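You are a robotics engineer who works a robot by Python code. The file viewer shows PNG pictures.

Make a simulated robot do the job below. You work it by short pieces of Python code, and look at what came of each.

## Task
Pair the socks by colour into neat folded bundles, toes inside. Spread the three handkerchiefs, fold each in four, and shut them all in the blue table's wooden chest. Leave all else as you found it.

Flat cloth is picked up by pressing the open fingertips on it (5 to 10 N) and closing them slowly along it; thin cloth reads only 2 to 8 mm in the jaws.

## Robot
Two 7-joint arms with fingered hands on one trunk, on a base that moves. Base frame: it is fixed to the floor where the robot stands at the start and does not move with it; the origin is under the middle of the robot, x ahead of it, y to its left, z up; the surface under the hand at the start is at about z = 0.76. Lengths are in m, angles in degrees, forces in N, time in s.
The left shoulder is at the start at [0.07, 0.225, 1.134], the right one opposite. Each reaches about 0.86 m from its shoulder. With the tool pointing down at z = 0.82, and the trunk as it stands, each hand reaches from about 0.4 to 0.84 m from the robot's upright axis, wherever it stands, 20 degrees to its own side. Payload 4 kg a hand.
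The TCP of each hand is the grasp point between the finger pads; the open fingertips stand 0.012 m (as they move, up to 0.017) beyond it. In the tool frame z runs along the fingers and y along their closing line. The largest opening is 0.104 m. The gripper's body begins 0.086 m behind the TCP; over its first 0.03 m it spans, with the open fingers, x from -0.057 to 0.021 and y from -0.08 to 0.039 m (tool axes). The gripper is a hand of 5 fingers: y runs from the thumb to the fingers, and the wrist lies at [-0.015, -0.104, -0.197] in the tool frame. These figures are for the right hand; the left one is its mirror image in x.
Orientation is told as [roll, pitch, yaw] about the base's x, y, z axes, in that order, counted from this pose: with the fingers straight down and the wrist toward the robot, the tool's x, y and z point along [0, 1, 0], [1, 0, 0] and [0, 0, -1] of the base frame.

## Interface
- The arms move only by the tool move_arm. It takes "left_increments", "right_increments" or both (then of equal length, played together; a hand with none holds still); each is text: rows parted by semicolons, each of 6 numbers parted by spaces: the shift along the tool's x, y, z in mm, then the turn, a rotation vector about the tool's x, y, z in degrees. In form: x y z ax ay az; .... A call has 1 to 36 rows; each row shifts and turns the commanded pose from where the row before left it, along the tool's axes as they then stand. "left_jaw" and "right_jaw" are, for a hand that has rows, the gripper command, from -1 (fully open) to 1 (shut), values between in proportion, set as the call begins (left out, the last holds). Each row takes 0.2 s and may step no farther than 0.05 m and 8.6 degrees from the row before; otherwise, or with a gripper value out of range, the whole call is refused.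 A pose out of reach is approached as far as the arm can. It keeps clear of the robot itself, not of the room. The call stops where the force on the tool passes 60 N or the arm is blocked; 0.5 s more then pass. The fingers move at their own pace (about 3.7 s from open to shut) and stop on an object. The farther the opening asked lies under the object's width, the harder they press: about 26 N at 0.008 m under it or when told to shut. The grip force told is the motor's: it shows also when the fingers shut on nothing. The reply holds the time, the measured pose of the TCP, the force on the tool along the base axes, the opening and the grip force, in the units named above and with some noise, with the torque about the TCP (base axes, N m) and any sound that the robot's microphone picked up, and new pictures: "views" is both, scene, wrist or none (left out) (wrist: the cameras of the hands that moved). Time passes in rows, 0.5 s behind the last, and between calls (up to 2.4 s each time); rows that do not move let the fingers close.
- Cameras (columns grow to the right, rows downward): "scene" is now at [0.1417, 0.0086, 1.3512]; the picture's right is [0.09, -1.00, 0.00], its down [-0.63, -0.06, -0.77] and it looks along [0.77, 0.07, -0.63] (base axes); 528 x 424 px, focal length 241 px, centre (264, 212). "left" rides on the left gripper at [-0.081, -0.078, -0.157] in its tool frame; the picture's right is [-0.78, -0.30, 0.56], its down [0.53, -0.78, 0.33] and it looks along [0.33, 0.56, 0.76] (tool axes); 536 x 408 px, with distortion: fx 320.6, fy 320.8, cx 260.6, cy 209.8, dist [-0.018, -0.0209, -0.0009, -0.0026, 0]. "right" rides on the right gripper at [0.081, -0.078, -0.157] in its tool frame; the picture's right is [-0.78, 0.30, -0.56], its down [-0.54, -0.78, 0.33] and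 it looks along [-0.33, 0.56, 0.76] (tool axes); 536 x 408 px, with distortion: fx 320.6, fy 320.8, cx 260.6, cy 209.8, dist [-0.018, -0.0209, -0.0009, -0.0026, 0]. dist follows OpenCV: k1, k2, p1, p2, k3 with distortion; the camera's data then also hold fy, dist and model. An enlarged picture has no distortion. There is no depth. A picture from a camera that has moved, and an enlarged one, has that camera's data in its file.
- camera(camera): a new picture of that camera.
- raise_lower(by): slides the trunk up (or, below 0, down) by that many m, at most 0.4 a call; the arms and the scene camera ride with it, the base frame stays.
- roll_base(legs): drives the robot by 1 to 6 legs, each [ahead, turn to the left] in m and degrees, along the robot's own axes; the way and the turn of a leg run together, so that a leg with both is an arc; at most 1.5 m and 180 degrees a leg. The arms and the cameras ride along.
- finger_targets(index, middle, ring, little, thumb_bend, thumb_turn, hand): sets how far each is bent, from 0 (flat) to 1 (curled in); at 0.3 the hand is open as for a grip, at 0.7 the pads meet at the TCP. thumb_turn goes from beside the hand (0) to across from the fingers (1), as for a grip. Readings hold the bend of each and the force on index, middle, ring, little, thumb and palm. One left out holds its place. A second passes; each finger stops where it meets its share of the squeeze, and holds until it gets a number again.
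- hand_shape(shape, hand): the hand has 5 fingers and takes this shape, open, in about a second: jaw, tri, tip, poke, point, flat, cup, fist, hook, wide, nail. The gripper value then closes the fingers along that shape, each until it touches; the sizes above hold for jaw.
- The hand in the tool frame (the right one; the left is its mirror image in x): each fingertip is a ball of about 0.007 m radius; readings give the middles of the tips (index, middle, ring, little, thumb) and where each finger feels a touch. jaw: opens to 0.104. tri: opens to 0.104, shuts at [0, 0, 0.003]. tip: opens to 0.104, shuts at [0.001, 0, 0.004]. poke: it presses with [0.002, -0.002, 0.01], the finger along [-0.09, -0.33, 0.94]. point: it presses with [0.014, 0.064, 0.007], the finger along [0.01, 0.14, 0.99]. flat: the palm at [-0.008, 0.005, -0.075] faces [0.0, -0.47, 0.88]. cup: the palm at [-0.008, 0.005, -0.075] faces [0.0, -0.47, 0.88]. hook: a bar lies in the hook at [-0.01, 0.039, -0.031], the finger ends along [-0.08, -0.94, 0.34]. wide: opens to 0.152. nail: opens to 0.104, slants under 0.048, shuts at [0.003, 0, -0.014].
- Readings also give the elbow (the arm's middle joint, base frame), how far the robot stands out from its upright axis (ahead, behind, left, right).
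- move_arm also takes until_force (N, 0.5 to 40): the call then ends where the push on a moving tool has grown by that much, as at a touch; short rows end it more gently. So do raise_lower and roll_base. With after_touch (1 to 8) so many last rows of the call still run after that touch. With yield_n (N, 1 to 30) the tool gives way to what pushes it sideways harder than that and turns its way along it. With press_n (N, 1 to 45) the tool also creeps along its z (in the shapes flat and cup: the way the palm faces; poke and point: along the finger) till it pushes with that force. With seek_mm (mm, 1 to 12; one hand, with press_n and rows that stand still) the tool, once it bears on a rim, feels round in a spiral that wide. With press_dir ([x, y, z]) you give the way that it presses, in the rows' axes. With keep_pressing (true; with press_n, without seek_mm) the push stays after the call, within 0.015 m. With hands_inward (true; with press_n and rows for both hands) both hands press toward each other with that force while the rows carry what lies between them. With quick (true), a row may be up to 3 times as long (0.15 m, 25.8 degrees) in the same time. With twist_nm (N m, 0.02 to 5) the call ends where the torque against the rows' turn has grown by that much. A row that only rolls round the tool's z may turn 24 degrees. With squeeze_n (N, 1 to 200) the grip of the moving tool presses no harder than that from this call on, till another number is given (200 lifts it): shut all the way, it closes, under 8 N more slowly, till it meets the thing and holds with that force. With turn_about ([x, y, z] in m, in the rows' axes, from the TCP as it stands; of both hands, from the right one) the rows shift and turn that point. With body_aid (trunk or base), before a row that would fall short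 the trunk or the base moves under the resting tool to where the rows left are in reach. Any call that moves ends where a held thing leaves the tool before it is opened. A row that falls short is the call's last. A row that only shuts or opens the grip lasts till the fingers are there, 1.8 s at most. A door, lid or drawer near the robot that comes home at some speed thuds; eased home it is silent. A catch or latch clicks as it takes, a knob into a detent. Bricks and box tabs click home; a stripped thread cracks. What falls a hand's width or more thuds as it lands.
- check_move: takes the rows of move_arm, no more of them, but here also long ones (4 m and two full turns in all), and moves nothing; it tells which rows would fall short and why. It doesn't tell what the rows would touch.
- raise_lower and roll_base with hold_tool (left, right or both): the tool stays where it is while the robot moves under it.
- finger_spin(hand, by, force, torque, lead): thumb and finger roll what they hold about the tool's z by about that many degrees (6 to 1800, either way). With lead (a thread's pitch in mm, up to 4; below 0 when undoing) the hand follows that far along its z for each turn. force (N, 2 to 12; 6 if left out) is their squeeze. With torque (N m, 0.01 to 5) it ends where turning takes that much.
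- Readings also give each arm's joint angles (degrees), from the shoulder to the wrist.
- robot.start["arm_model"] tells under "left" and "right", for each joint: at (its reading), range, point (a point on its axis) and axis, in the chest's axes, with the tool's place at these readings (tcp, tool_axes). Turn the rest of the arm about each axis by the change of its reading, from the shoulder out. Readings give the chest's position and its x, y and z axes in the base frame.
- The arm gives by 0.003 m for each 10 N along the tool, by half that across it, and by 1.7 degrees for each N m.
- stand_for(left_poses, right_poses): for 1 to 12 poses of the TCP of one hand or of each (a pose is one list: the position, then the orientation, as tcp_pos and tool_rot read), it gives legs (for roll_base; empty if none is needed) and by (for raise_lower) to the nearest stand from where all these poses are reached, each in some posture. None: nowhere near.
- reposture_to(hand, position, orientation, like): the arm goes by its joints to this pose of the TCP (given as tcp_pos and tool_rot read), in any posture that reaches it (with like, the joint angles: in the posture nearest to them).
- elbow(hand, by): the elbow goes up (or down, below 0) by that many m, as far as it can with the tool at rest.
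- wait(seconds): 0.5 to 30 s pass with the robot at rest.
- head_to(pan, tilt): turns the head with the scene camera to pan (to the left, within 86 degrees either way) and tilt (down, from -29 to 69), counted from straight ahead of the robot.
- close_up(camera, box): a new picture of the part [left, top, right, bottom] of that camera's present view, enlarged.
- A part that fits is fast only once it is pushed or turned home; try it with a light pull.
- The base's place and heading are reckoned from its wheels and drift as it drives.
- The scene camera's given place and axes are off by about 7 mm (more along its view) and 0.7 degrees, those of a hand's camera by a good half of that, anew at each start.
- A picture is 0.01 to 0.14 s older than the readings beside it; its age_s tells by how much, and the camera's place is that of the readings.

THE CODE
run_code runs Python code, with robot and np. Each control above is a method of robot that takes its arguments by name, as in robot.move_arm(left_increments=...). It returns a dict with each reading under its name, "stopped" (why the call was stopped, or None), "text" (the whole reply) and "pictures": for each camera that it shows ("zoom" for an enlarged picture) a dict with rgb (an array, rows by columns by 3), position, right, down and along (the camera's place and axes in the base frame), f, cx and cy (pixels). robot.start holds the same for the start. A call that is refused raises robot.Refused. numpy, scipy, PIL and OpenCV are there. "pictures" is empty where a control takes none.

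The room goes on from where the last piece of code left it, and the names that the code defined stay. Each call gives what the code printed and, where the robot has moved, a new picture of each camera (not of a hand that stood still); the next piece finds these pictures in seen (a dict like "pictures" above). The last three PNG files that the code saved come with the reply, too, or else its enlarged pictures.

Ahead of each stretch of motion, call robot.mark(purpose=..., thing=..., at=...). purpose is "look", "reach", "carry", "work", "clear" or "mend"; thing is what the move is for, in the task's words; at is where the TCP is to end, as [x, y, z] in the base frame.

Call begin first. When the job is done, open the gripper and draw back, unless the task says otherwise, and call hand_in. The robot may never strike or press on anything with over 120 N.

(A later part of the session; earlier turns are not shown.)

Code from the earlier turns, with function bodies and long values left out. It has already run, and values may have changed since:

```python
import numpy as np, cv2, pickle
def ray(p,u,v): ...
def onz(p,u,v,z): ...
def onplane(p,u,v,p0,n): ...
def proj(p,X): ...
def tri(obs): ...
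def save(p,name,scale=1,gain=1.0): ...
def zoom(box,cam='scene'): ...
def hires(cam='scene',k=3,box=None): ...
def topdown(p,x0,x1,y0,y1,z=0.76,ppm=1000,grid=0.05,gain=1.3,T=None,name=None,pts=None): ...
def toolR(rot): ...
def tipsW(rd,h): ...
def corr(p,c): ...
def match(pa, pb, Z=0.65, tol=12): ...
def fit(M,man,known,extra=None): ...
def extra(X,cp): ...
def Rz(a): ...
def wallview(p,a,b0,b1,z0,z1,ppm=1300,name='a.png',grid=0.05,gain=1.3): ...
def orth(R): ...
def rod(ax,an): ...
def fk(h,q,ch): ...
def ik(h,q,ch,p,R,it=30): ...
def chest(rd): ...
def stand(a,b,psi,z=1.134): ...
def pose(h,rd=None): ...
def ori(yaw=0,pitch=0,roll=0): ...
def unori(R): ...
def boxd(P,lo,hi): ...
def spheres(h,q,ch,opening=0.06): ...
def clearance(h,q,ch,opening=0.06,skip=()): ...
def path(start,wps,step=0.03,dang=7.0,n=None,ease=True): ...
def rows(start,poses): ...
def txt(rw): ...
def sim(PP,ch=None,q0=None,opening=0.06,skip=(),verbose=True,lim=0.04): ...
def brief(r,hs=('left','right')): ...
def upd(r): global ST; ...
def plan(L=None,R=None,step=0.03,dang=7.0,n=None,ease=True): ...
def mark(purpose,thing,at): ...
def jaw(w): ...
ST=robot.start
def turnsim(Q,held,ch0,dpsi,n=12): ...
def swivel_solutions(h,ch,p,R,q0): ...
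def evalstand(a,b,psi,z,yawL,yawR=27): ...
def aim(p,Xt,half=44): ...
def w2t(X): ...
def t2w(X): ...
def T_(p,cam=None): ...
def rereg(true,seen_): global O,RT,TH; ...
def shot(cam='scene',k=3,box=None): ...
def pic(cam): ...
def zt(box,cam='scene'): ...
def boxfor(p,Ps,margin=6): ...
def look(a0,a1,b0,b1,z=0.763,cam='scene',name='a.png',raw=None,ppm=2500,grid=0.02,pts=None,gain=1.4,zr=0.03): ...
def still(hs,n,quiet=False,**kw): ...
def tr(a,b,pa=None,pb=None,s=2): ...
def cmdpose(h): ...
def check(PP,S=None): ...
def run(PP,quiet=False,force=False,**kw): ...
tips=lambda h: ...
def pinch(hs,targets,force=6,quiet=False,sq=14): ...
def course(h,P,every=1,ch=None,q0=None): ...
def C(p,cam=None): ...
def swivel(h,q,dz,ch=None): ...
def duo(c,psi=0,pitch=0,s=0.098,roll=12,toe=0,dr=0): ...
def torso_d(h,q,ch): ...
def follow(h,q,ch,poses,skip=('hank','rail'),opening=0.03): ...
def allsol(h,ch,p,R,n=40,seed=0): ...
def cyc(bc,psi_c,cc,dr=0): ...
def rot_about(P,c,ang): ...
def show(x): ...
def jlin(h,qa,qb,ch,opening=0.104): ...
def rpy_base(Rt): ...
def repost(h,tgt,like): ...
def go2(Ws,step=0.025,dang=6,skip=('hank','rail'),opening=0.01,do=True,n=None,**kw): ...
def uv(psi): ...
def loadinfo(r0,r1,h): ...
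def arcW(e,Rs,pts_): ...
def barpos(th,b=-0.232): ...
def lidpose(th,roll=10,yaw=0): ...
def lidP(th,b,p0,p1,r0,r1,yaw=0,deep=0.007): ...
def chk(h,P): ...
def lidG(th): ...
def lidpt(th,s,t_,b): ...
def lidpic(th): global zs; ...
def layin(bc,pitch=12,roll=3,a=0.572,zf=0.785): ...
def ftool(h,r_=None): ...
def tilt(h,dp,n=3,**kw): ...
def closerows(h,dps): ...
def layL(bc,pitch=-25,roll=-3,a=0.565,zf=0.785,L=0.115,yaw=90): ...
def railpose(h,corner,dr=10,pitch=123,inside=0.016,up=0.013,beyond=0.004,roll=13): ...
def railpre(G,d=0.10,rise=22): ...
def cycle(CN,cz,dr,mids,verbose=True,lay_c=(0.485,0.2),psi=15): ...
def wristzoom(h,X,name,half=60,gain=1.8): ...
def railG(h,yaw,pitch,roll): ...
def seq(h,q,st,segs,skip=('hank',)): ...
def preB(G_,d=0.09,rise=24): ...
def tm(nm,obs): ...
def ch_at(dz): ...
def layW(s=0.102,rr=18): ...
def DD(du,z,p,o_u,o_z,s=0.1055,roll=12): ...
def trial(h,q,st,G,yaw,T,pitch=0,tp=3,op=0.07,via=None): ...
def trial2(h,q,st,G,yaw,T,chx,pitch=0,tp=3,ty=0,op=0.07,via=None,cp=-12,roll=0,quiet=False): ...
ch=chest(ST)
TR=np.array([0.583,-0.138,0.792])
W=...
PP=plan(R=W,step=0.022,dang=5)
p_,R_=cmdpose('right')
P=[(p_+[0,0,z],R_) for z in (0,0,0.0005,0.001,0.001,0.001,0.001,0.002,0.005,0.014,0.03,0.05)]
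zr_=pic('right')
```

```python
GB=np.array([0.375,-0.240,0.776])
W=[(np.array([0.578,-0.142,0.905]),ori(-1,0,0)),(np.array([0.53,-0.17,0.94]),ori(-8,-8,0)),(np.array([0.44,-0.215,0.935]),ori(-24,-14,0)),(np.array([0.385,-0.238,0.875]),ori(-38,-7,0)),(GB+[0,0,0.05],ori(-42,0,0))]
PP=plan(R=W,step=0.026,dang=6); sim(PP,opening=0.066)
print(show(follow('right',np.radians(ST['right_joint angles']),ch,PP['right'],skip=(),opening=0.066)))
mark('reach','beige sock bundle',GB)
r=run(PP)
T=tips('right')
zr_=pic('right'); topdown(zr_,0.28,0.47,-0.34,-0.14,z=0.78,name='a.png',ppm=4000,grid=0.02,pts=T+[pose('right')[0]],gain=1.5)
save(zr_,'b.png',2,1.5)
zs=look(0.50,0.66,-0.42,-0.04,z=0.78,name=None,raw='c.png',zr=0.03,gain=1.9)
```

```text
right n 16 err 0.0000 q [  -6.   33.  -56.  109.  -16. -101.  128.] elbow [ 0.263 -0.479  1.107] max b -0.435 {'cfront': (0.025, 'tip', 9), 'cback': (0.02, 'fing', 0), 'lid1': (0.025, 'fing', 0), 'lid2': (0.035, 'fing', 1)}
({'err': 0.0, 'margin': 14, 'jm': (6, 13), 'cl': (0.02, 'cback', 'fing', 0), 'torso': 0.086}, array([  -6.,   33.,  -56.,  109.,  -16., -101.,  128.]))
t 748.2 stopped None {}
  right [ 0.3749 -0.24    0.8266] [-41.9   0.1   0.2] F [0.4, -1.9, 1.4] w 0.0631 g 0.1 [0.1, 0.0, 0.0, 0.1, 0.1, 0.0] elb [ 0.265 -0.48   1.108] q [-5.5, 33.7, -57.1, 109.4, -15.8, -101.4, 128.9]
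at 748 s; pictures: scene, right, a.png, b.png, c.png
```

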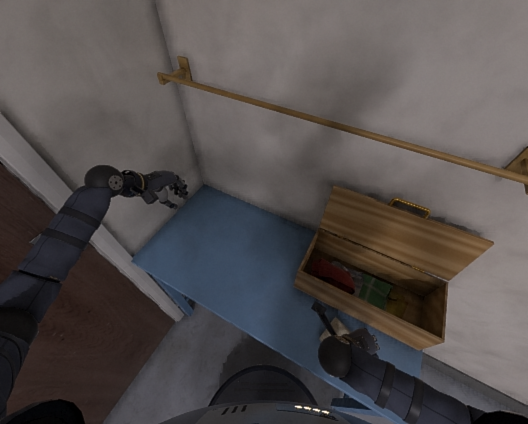

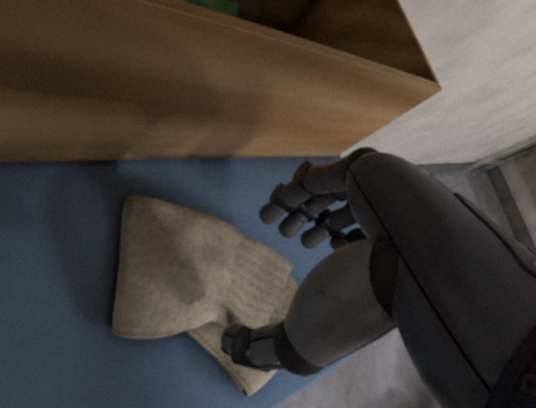

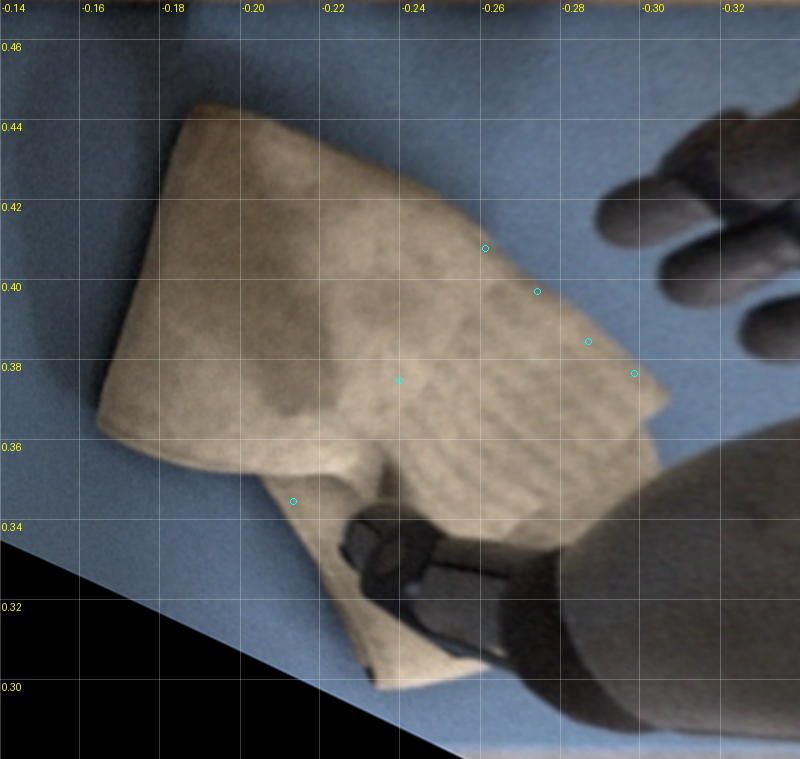

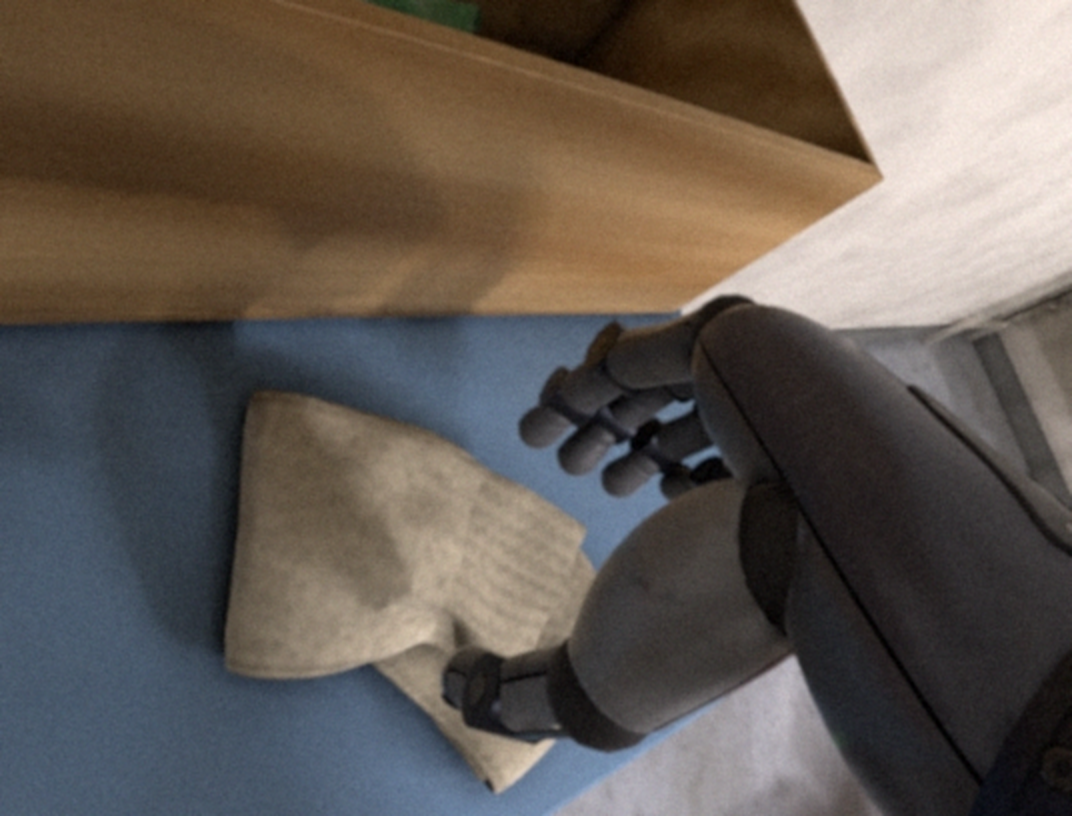

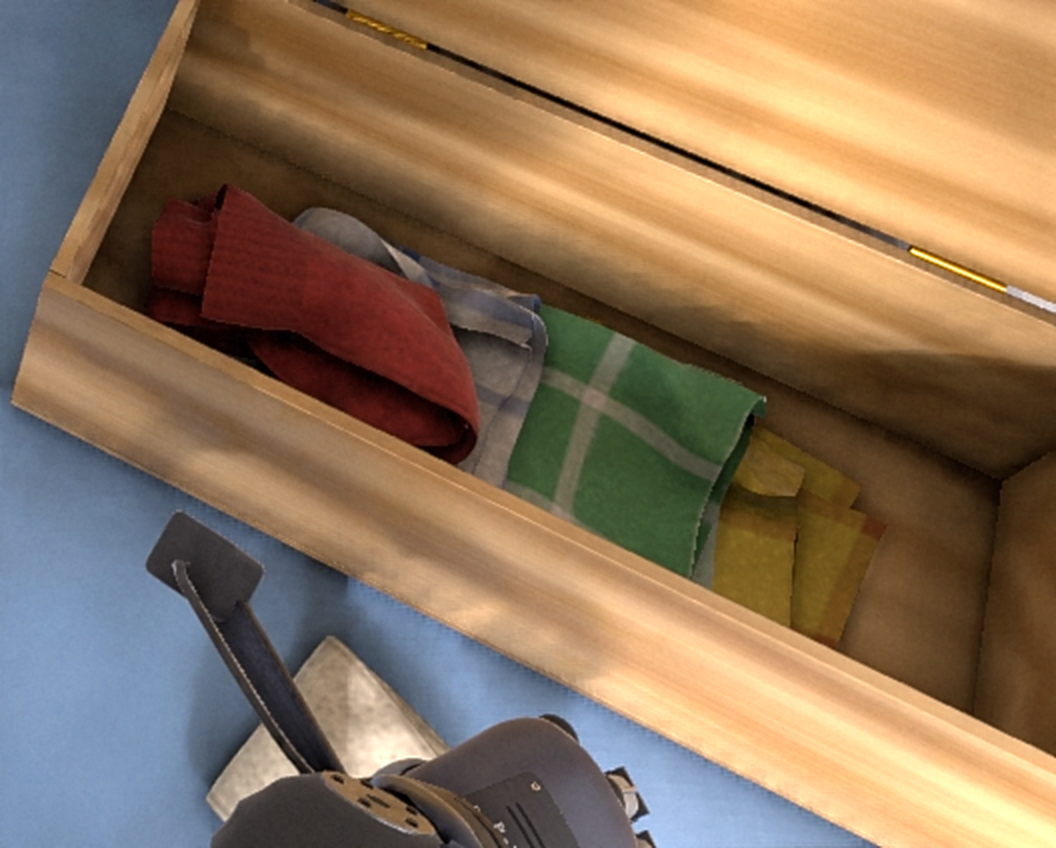

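```python
GB=np.array([0.3745,-0.2405,0.779]); Rb=ori(-42,0,0)
r=run(plan(R=[(GB+[0,0,0.022],Rb),(GB,Rb)],step=0.01),right_jaw=jaw(0.057),quiet=True); ftool('right')
r=still('right',5,press_n=7,quiet=True); ftool('right')
zr_=zt([70,150,350,400],'right'); save(zr_,'b.png',2,1.6)
zs=look(0.55,0.66,-0.27,-0.08,z=0.78,name=None,raw='c.png',zr=0.03,gain=2.2)
```

```text
right [ 0.374  -0.2406  0.7795] [-41.9   0.1   0.1] Ft [-2.6  1.4 -1.9] Mt [ 0.21  0.35 -0.18] tip z [ 6.   5.2 10.  21.6  6.5]
right [ 0.3739 -0.24    0.7759] [-41.9   0.2   0.1] Ft [-1.4  0.6 -3.9] Mt [ 0.09  0.13 -0.08] tip z [ 2.4  1.7  6.5 18.1  2.9]
at 753 s; pictures: scene, right, b.png, c.png
```

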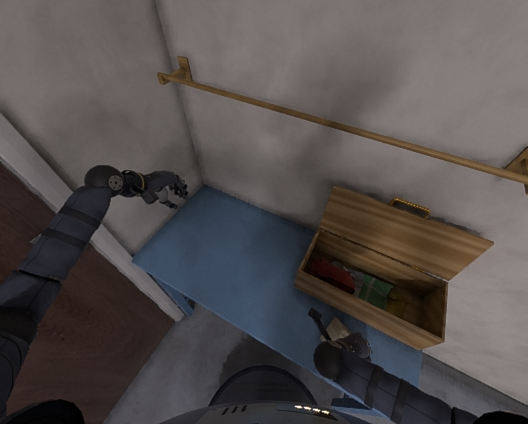

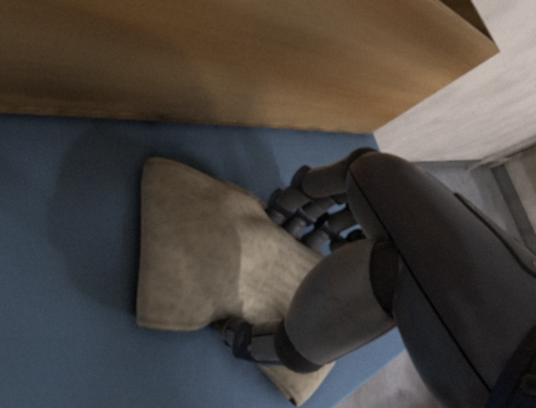

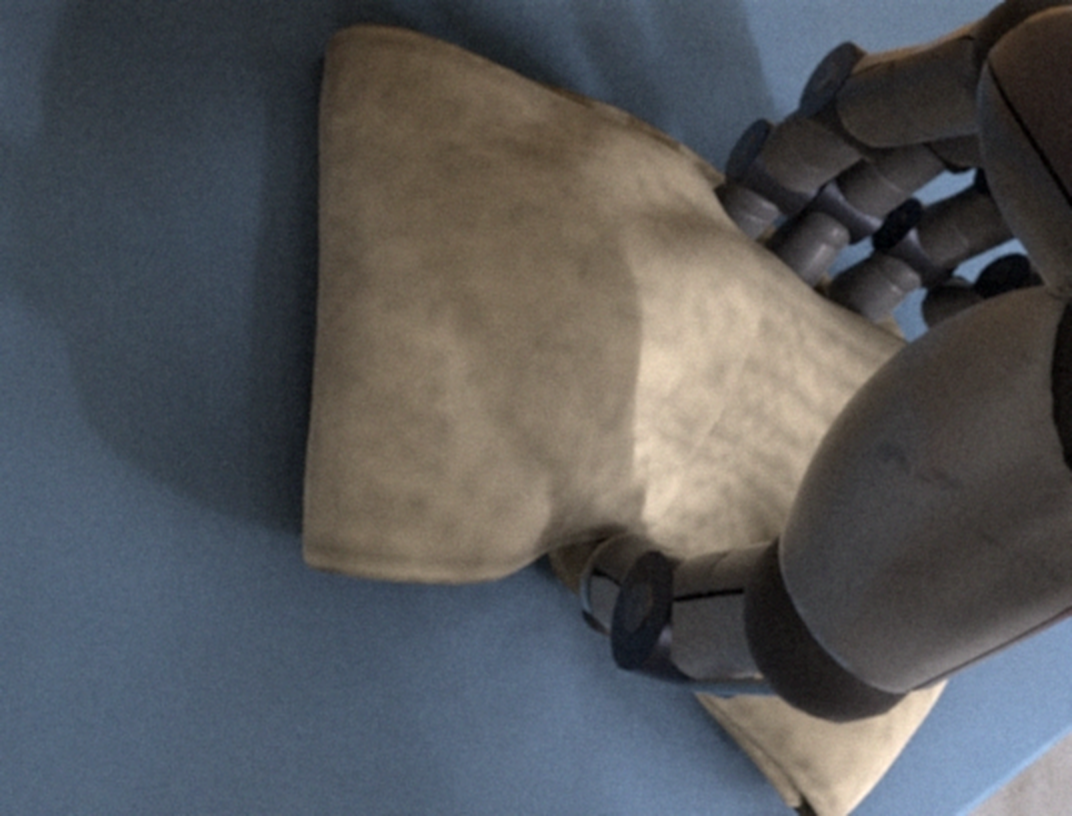

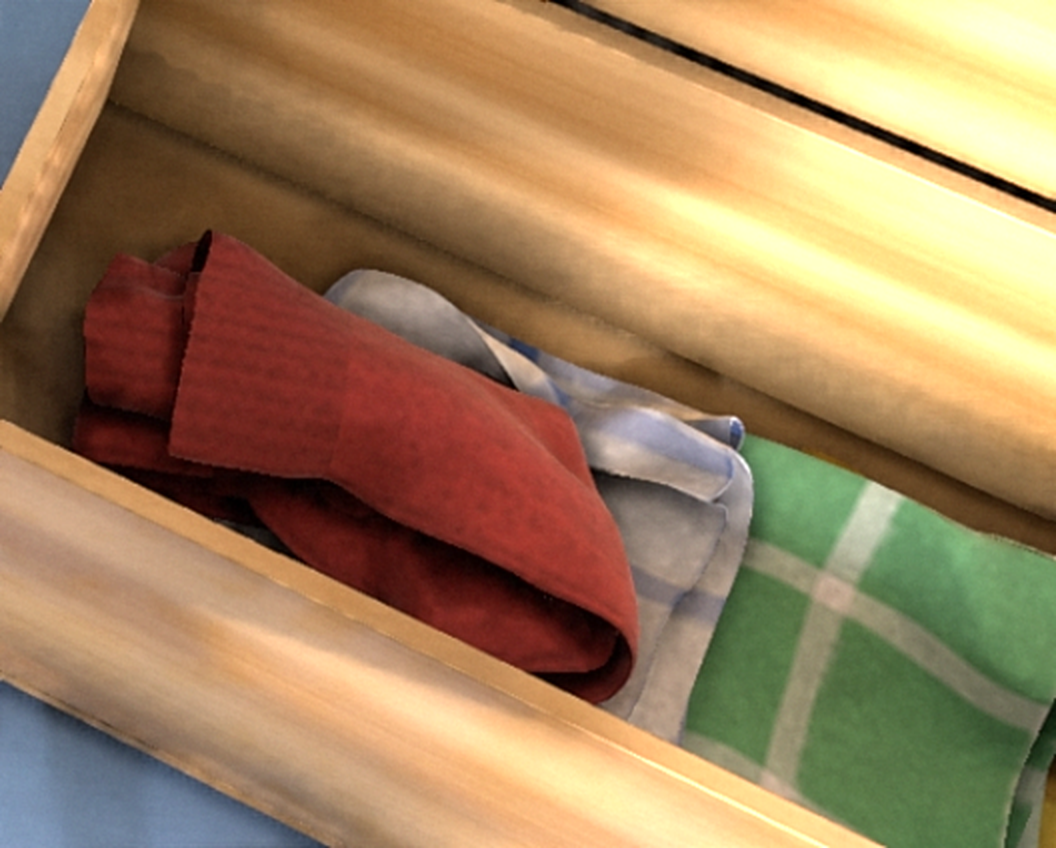

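```python
r=still('right',3,press_n=7,quiet=True); ftool('right')
r=still('right',2,press_n=6,right_jaw=jaw(0.012),squeeze_n=10); ftool('right'); print(ST['right_fingertips'])
zr_=zt([70,150,350,400],'right'); save(zr_,'a.png',2,1.6)
mark('carry','beige sock bundle into the chest',[0.583,-0.325,0.80])
p_,R_=pose('right')
P=[(p_+[0,0,z],R_) for z in (0.0,0.002,0.006,0.014,0.026,0.04,0.055)]
r=run({'right':P},right_jaw=1,squeeze_n=10); print(ST['right_fingertips'])
zr_=pic('right'); save(zr_,'b.png',2,1.5)
zs=look(0.28,0.47,-0.35,-0.14,z=0.775,name=None,raw='c.png',zr=0.07,gain=1.5)
```

```text
right [ 0.374  -0.2402  0.775 ] [-42.    0.3   0.1] Ft [-1.1  0.2 -5.4] Mt [-0.13  0.11 -0.03] tip z [ 2.   0.9  5.6 17.2  1.4]
t 755.6 stopped None {'left_mean force': [-3.15, -0.93, -1.25], 'right_mean force': [1.08, -0.48, 5.82]}
  right [ 0.3742 -0.2399  0.7752] [-41.9   0.2   0.2] F [1.2, 0.0, 5.9] w 0.0144 g 9.2 [0.0, 0.2, 0.0, 0.0, 0.1, 0.0] elb [ 0.256 -0.464  1.098] q [-5.5, 30.1, -57.4, 98.0, -17.7, -93.4, 131.2]
right [ 0.3742 -0.2399  0.7752] [-41.9   0.2   0.2] Ft [ 0.4  1.1 -5.9] Mt [0.08 0.01 0.02] tip z [ 1.4  2.1  4.4 17.7  1.7]
[[0.0068, 0.0138, 0.0039], [-0.0107, 0.0126, 0.0031], [-0.0279, 0.0095, 0.0007], [-0.043, 0.0101, -0.0126], [0.0005, -0.015, 0.0034]]
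t 757.6 stopped None {}
  right [ 0.3745 -0.2399  0.8304] [-41.9   0.1   0.1] F [0.0, -2.6, -2.2] w 0.0133 g 9.9 [0.1, 0.0, 0.1, 0.1, 0.1, 0.0] elb [ 0.258 -0.48   1.107] q [-6.9, 33.2, -55.2, 110.2, -16.9, -101.6, 127.3]
[[0.0066, 0.013, 0.0036], [-0.0107, 0.0126, 0.0031], [-0.0269, 0.0101, 0.0012], [-0.0432, 0.0087, -0.0124], [0.0005, -0.015, 0.0034]]
at 759 s; pictures: scene, right, a.png, b.png, c.png
```

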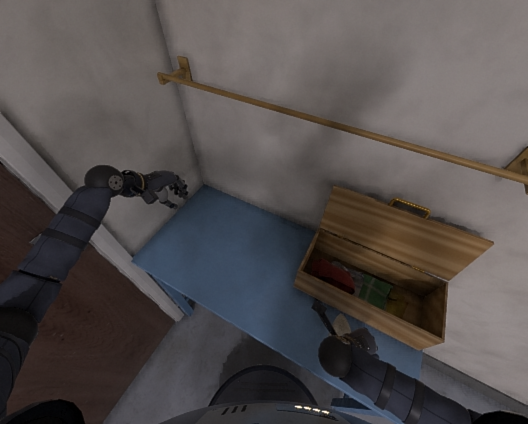

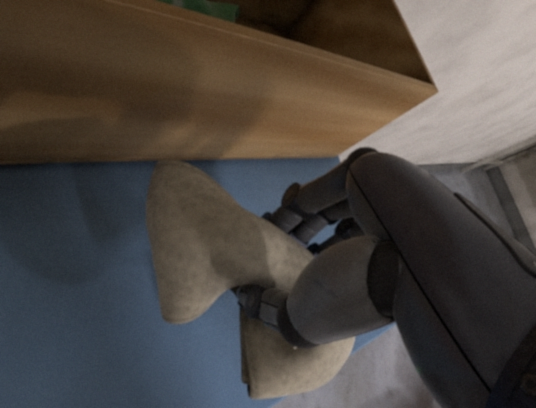

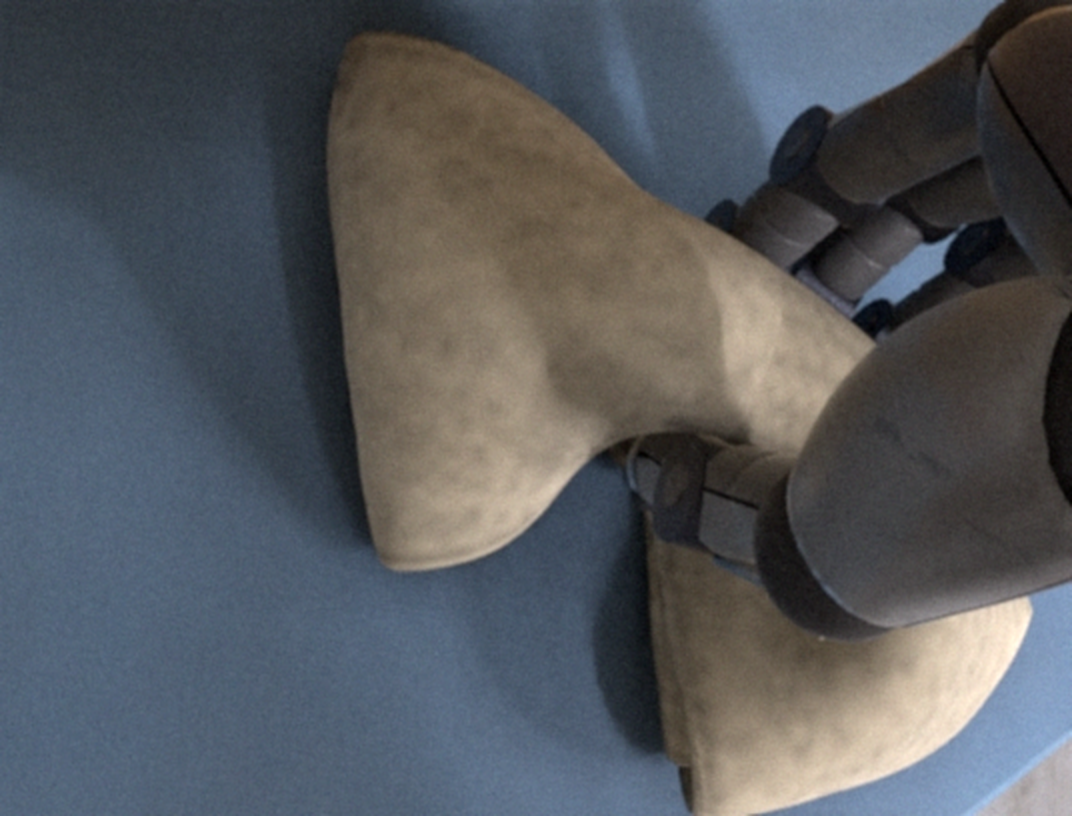

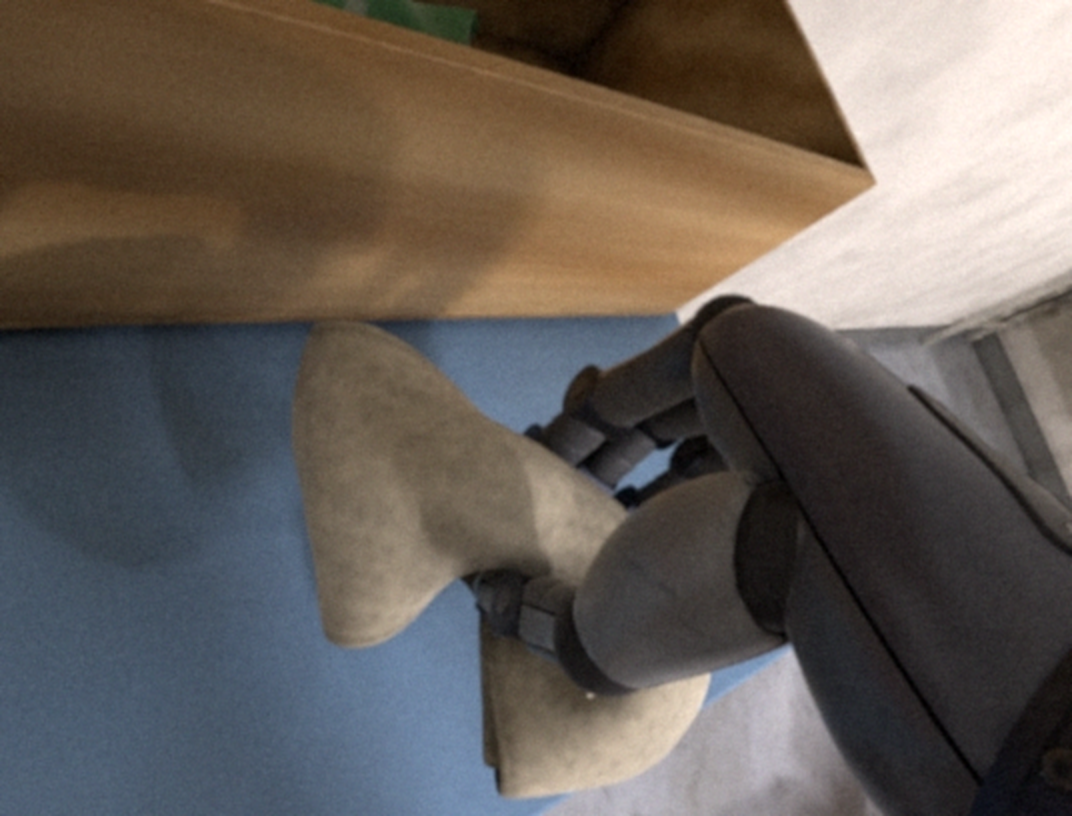

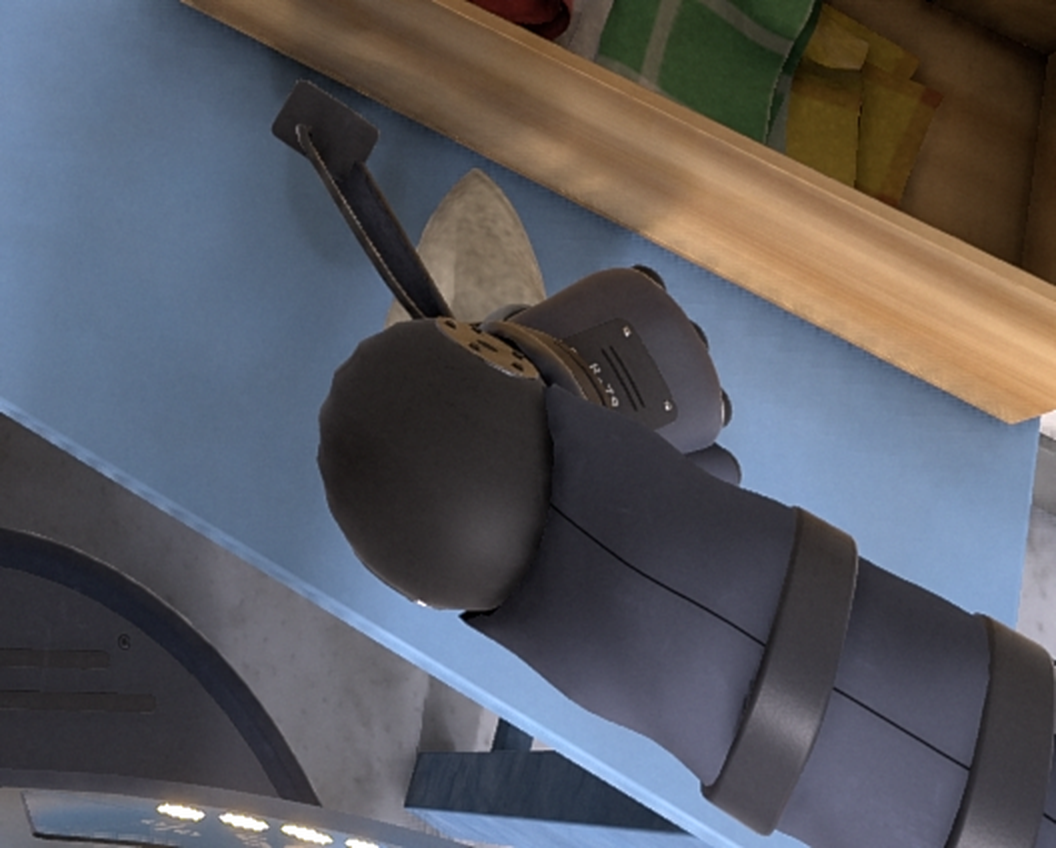

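```python
p_,R_=pose('right')
outl=[]
for (uu,vv) in [(318,325),(335,643),(500,797),(710,685)]:
    X=onz(zr_,uu/2,vv/2,p_[2]-0.008); outl.append((X-p_)@R_); print(outl[-1].round(3))
TB=np.array([0.584,-0.322,0.797]); RB=ori(0,1,0)
print([np.round(TB+RB@o,3)[:2].tolist() for o in outl])
W=[(np.array([0.383,-0.243,0.895]),ori(-38,-8,0)),(np.array([0.44,-0.262,0.947]),ori(-25,-16,0)),(np.array([0.53,-0.30,0.95]),ori(-8,-8,0)),(TB+[-0.003,0.001,0.11],ori(0,0,0)),(TB+[0,0,0.055],RB)]
PP=plan(R=W,step=0.022,dang=5); sim(PP,opening=0.015)
y=follow('right',np.radians(ST['right_joint angles']),ch,PP['right']+[(TB,RB)],skip=(),opening=0.015); print(show(y))
print({k:(round(float(d_),3),n_) for k,(d_,n_) in clearance('right',y['Q'][-1],ch,0.058).items() if d_<0.04}); print(check(PP))
```

```text
[0.08  0.027 0.008]
[ 0.035 -0.048  0.008]
[-0.024 -0.065  0.008]
[-0.095 -0.007  0.008]
[[0.611, -0.242], [0.536, -0.287], [0.519, -0.346], [0.577, -0.417]]
right n 18 err 0.0000 q [ -3.  58. -40. 100.   1. -50.  86.] elbow [ 0.333 -0.562  1.206] max b -0.487 {'cfront': (0.033, 'thumb', 17), 'cback': (0.025, 'fing', 17), 'lid1': (0.032, 'fing', 16)}
({'err': 0.0001, 'margin': 12, 'jm': (6, 2), 'cl': (0.02, 'cfront', 'palm', 18), 'torso': 0.09}, array([ -2.,  51., -41.,  89.,  -5., -44.,  87.]))
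{'cfront': (0.02, 'palm'), 'cback': (0.016, 'fing')}
True
at 760 s; pictures: scene
```

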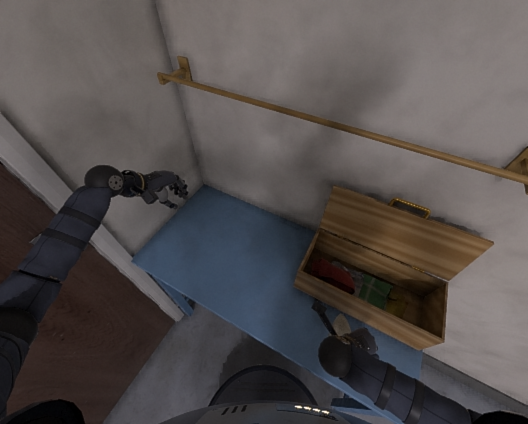

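```python
TB=np.array([0.592,-0.308,0.794]); RB=ori(-8,1,0)
print([np.round(TB+RB@o,3)[:2].tolist() for o in outl])
W=[(np.array([0.383,-0.243,0.895]),ori(-38,-8,0)),(np.array([0.44,-0.26,0.947]),ori(-27,-16,0)),(np.array([0.535,-0.292,0.95]),ori(-13,-8,0)),(TB+[-0.004,0.001,0.112],ori(-8,0,0)),(TB+[0,0,0.058],RB)]
PP=plan(R=W,step=0.022,dang=5); sim(PP,opening=0.015)
y=follow('right',np.radians(ST['right_joint angles']),ch,PP['right']+[(TB,RB)],skip=(),opening=0.015); print(show(y))
for op in (0.05,0.058): print(op,{k:(round(float(d_),3),n_) for k,(d_,n_) in clearance('right',y['Q'][-1],ch,op).items() if d_<0.04})
r=run(PP); print(ST['right_fingertips'])
zr_=pic('right'); save(zr_,'b.png',2,1.7)
zs=look(0.48,0.66,-0.44,-0.17,z=0.78,name=None,raw='a.png',zr=0.11,gain=1.7)
```

```text
[[0.63, -0.232], [0.55, -0.267], [0.525, -0.322], [0.572, -0.401]]
right n 18 err 0.0000 q [  1.  54. -40.  99.   1. -58.  90.] elbow [ 0.337 -0.544  1.187] max b -0.487 {'cback': (0.017, 'fing', 17), 'lid1': (0.023, 'fing', 16), 'lid2': (0.033, 'fing', 15)}
({'err': 0.0001, 'margin': 12, 'jm': (6, 2), 'cl': (0.014, 'cback', 'fing', 18), 'torso': 0.089}, array([  2.,  47., -42.,  87.,  -5., -51.,  91.]))
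0.05 {'cfront': (0.023, 'wrist'), 'cback': (0.009, 'fing'), 'lid1': (0.034, 'palm')}
0.058 {'cfront': (0.023, 'wrist'), 'cback': (0.007, 'fing'), 'lid1': (0.034, 'palm')}
t 764.1 stopped None {}
  right [ 0.5914 -0.3088  0.8515] [-8.2  0.4 -0. ] F [0.0, -2.2, 1.1] w 0.0125 g 10.2 [0.0, 0.0, 0.0, 0.0, 0.0, 0.0] elb [ 0.337 -0.544  1.188] q [1.1, 54.1, -40.5, 99.3, 1.8, -58.5, 89.3]
[[0.0067, 0.0139, 0.0041], [-0.0107, 0.0126, 0.0031], [-0.0284, 0.0084, 0.0007], [-0.0432, 0.0087, -0.0124], [0.0032, -0.0143, 0.003]]
at 765 s; pictures: scene, right, b.png, a.png
```

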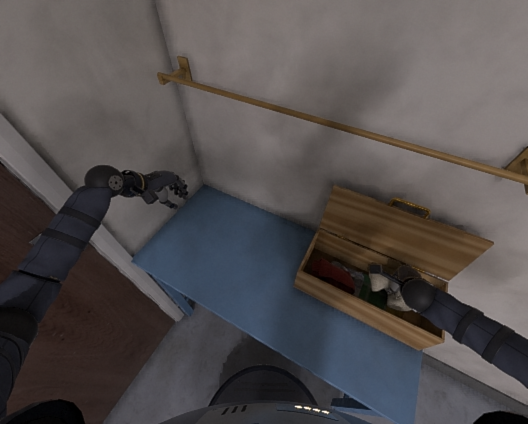

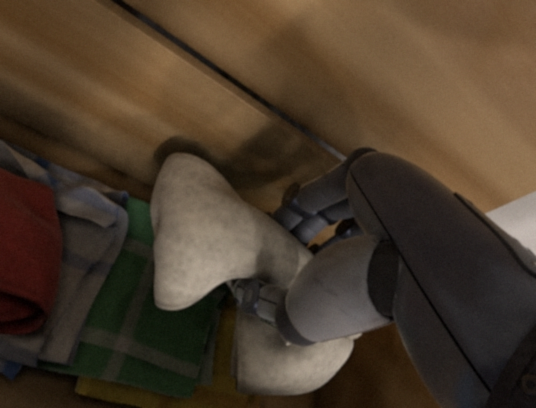

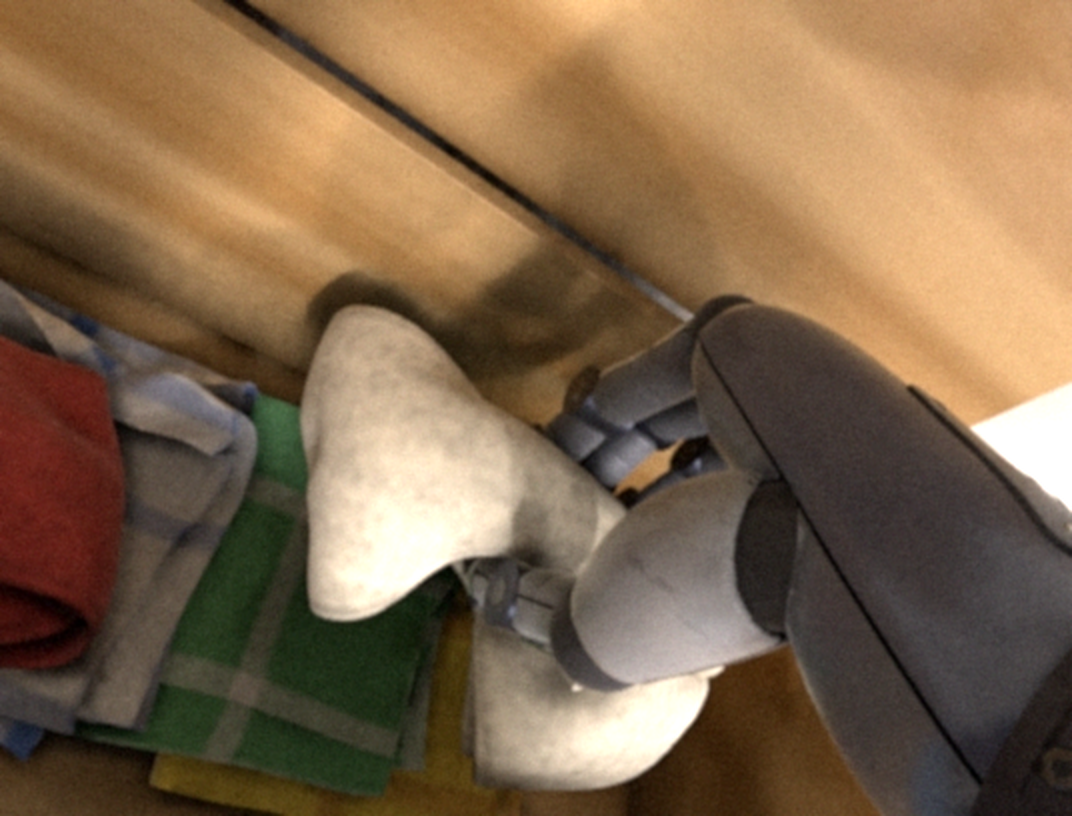

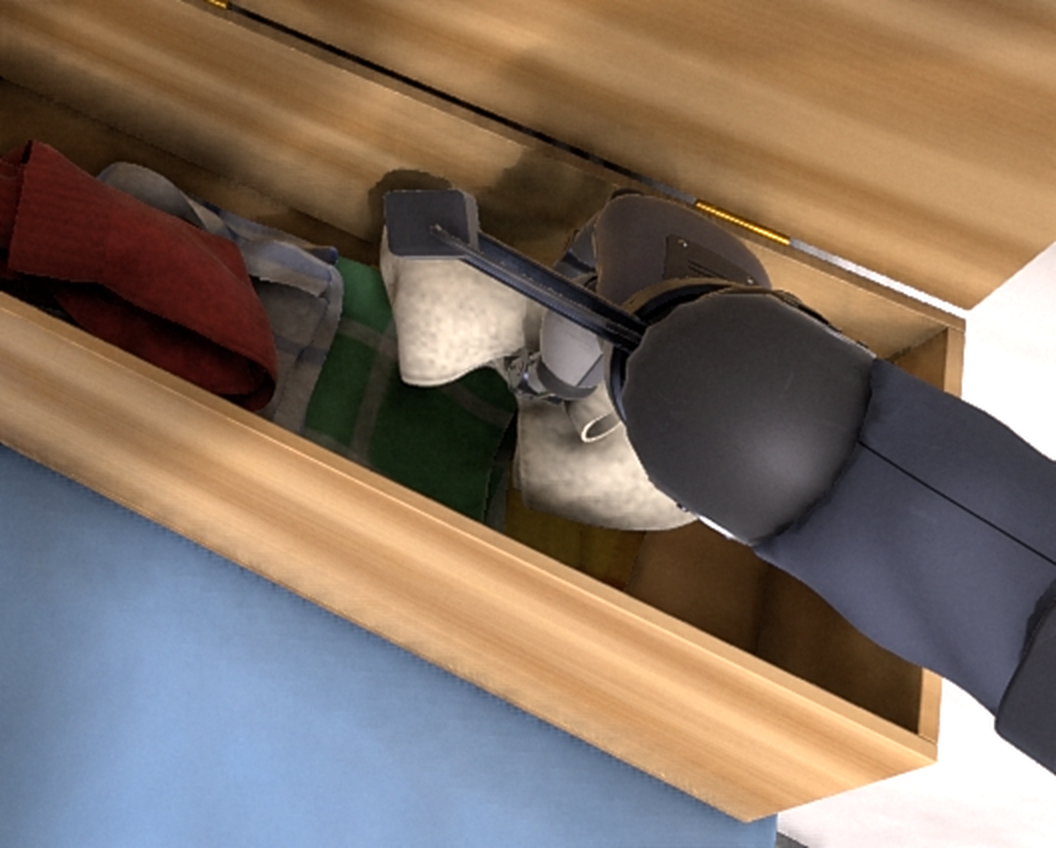

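```python
TB=np.array([0.588,-0.308,0.794]); RB=ori(-6,1,0)
r=run(plan(R=[(TB+[0,0,0.035],RB),(TB,RB)],step=0.009),until_force=7); ftool('right')
zr_=pic('right'); save(zr_,'b.png',2,1.7)
```

```text
t 767.6 stopped None {}
  right [ 0.5883 -0.3079  0.7942] [-6.3  1.4  0.1] F [-0.3, -1.4, 2.2] w 0.0125 g 10.1 [0.0, 0.1, 0.0, 0.0, 0.0, 0.0] elb [ 0.329 -0.522  1.161] q [1.6, 48.0, -43.4, 88.0, -5.7, -50.3, 91.7]
right [ 0.5883 -0.3079  0.7942] [-6.3  1.4  0.1] Ft [-1.3 -0.6 -2.2] Mt [-0.16  0.09 -0.11] tip z [20.5 21.4 23.7 36.7 20.9]
at 768 s; pictures: scene, right, b.png
```

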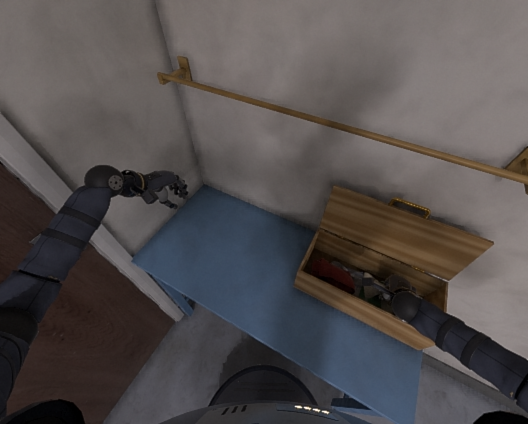

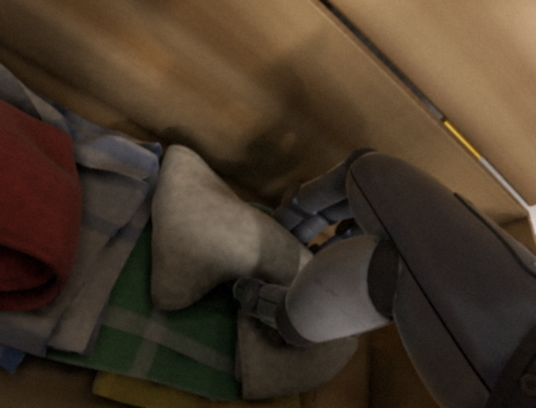

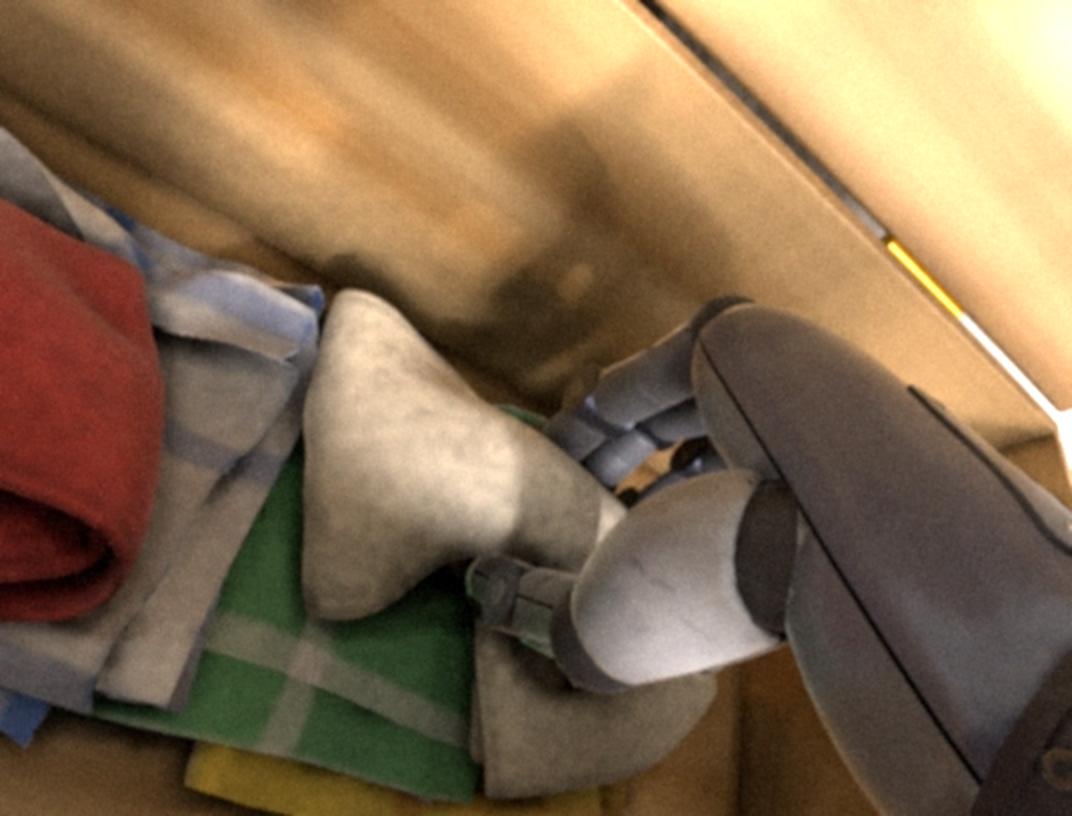

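```python
p_,R_=cmdpose('right')
mark('clear','beige sock bundle in the chest',[0.575,-0.30,0.95])
P=[(p_+np.array(d),R_) for d in ([0,0,0],[0,0,0],[0,0,0.0005],[0,0,0.001],[-0.0005,0,0.001],[-0.001,0,0.001],[-0.002,0,0.002],[-0.002,0,0.005],[-0.003,0,0.014],[-0.004,0,0.03],[-0.005,0,0.052],[-0.006,0,0.078],[-0.007,0.001,0.104],[-0.008,0.003,0.128])]
sim({'right':P},opening=0.055)
r=run({'right':P},right_jaw=jaw(0.055))
zr_=pic('right'); save(zr_,'b.png',2,1.9)
zs=look(0.48,0.66,-0.44,-0.04,z=0.78,name=None,raw='a.png',zr=0.04,gain=1.8)
```

```text
right n 14 err 0.0000 q [  0.  63. -38. 113.   6. -65.  90.] elbow [ 0.347 -0.57   1.229] max b -0.522 {'cfront': (0.019, 'palm', 6), 'cback': (0.012, 'fing', 3), 'lid1': (0.026, 'fing', 10), 'lid2': (0.036, 'fing', 12)}
t 775.5 stopped None {}
  right [ 0.5796 -0.3045  0.9226] [-6.3  1.4  0.1] F [1.2, -1.9, -1.2] w 0.0547 g 0.0 [0.0, 0.0, 0.1, 0.0, 0.1, 0.0] elb [ 0.347 -0.571  1.229] q [-0.2, 62.7, -38.2, 113.9, 6.3, -65.7, 89.8]
at 775 s; pictures: scene, right, b.png, a.png
```

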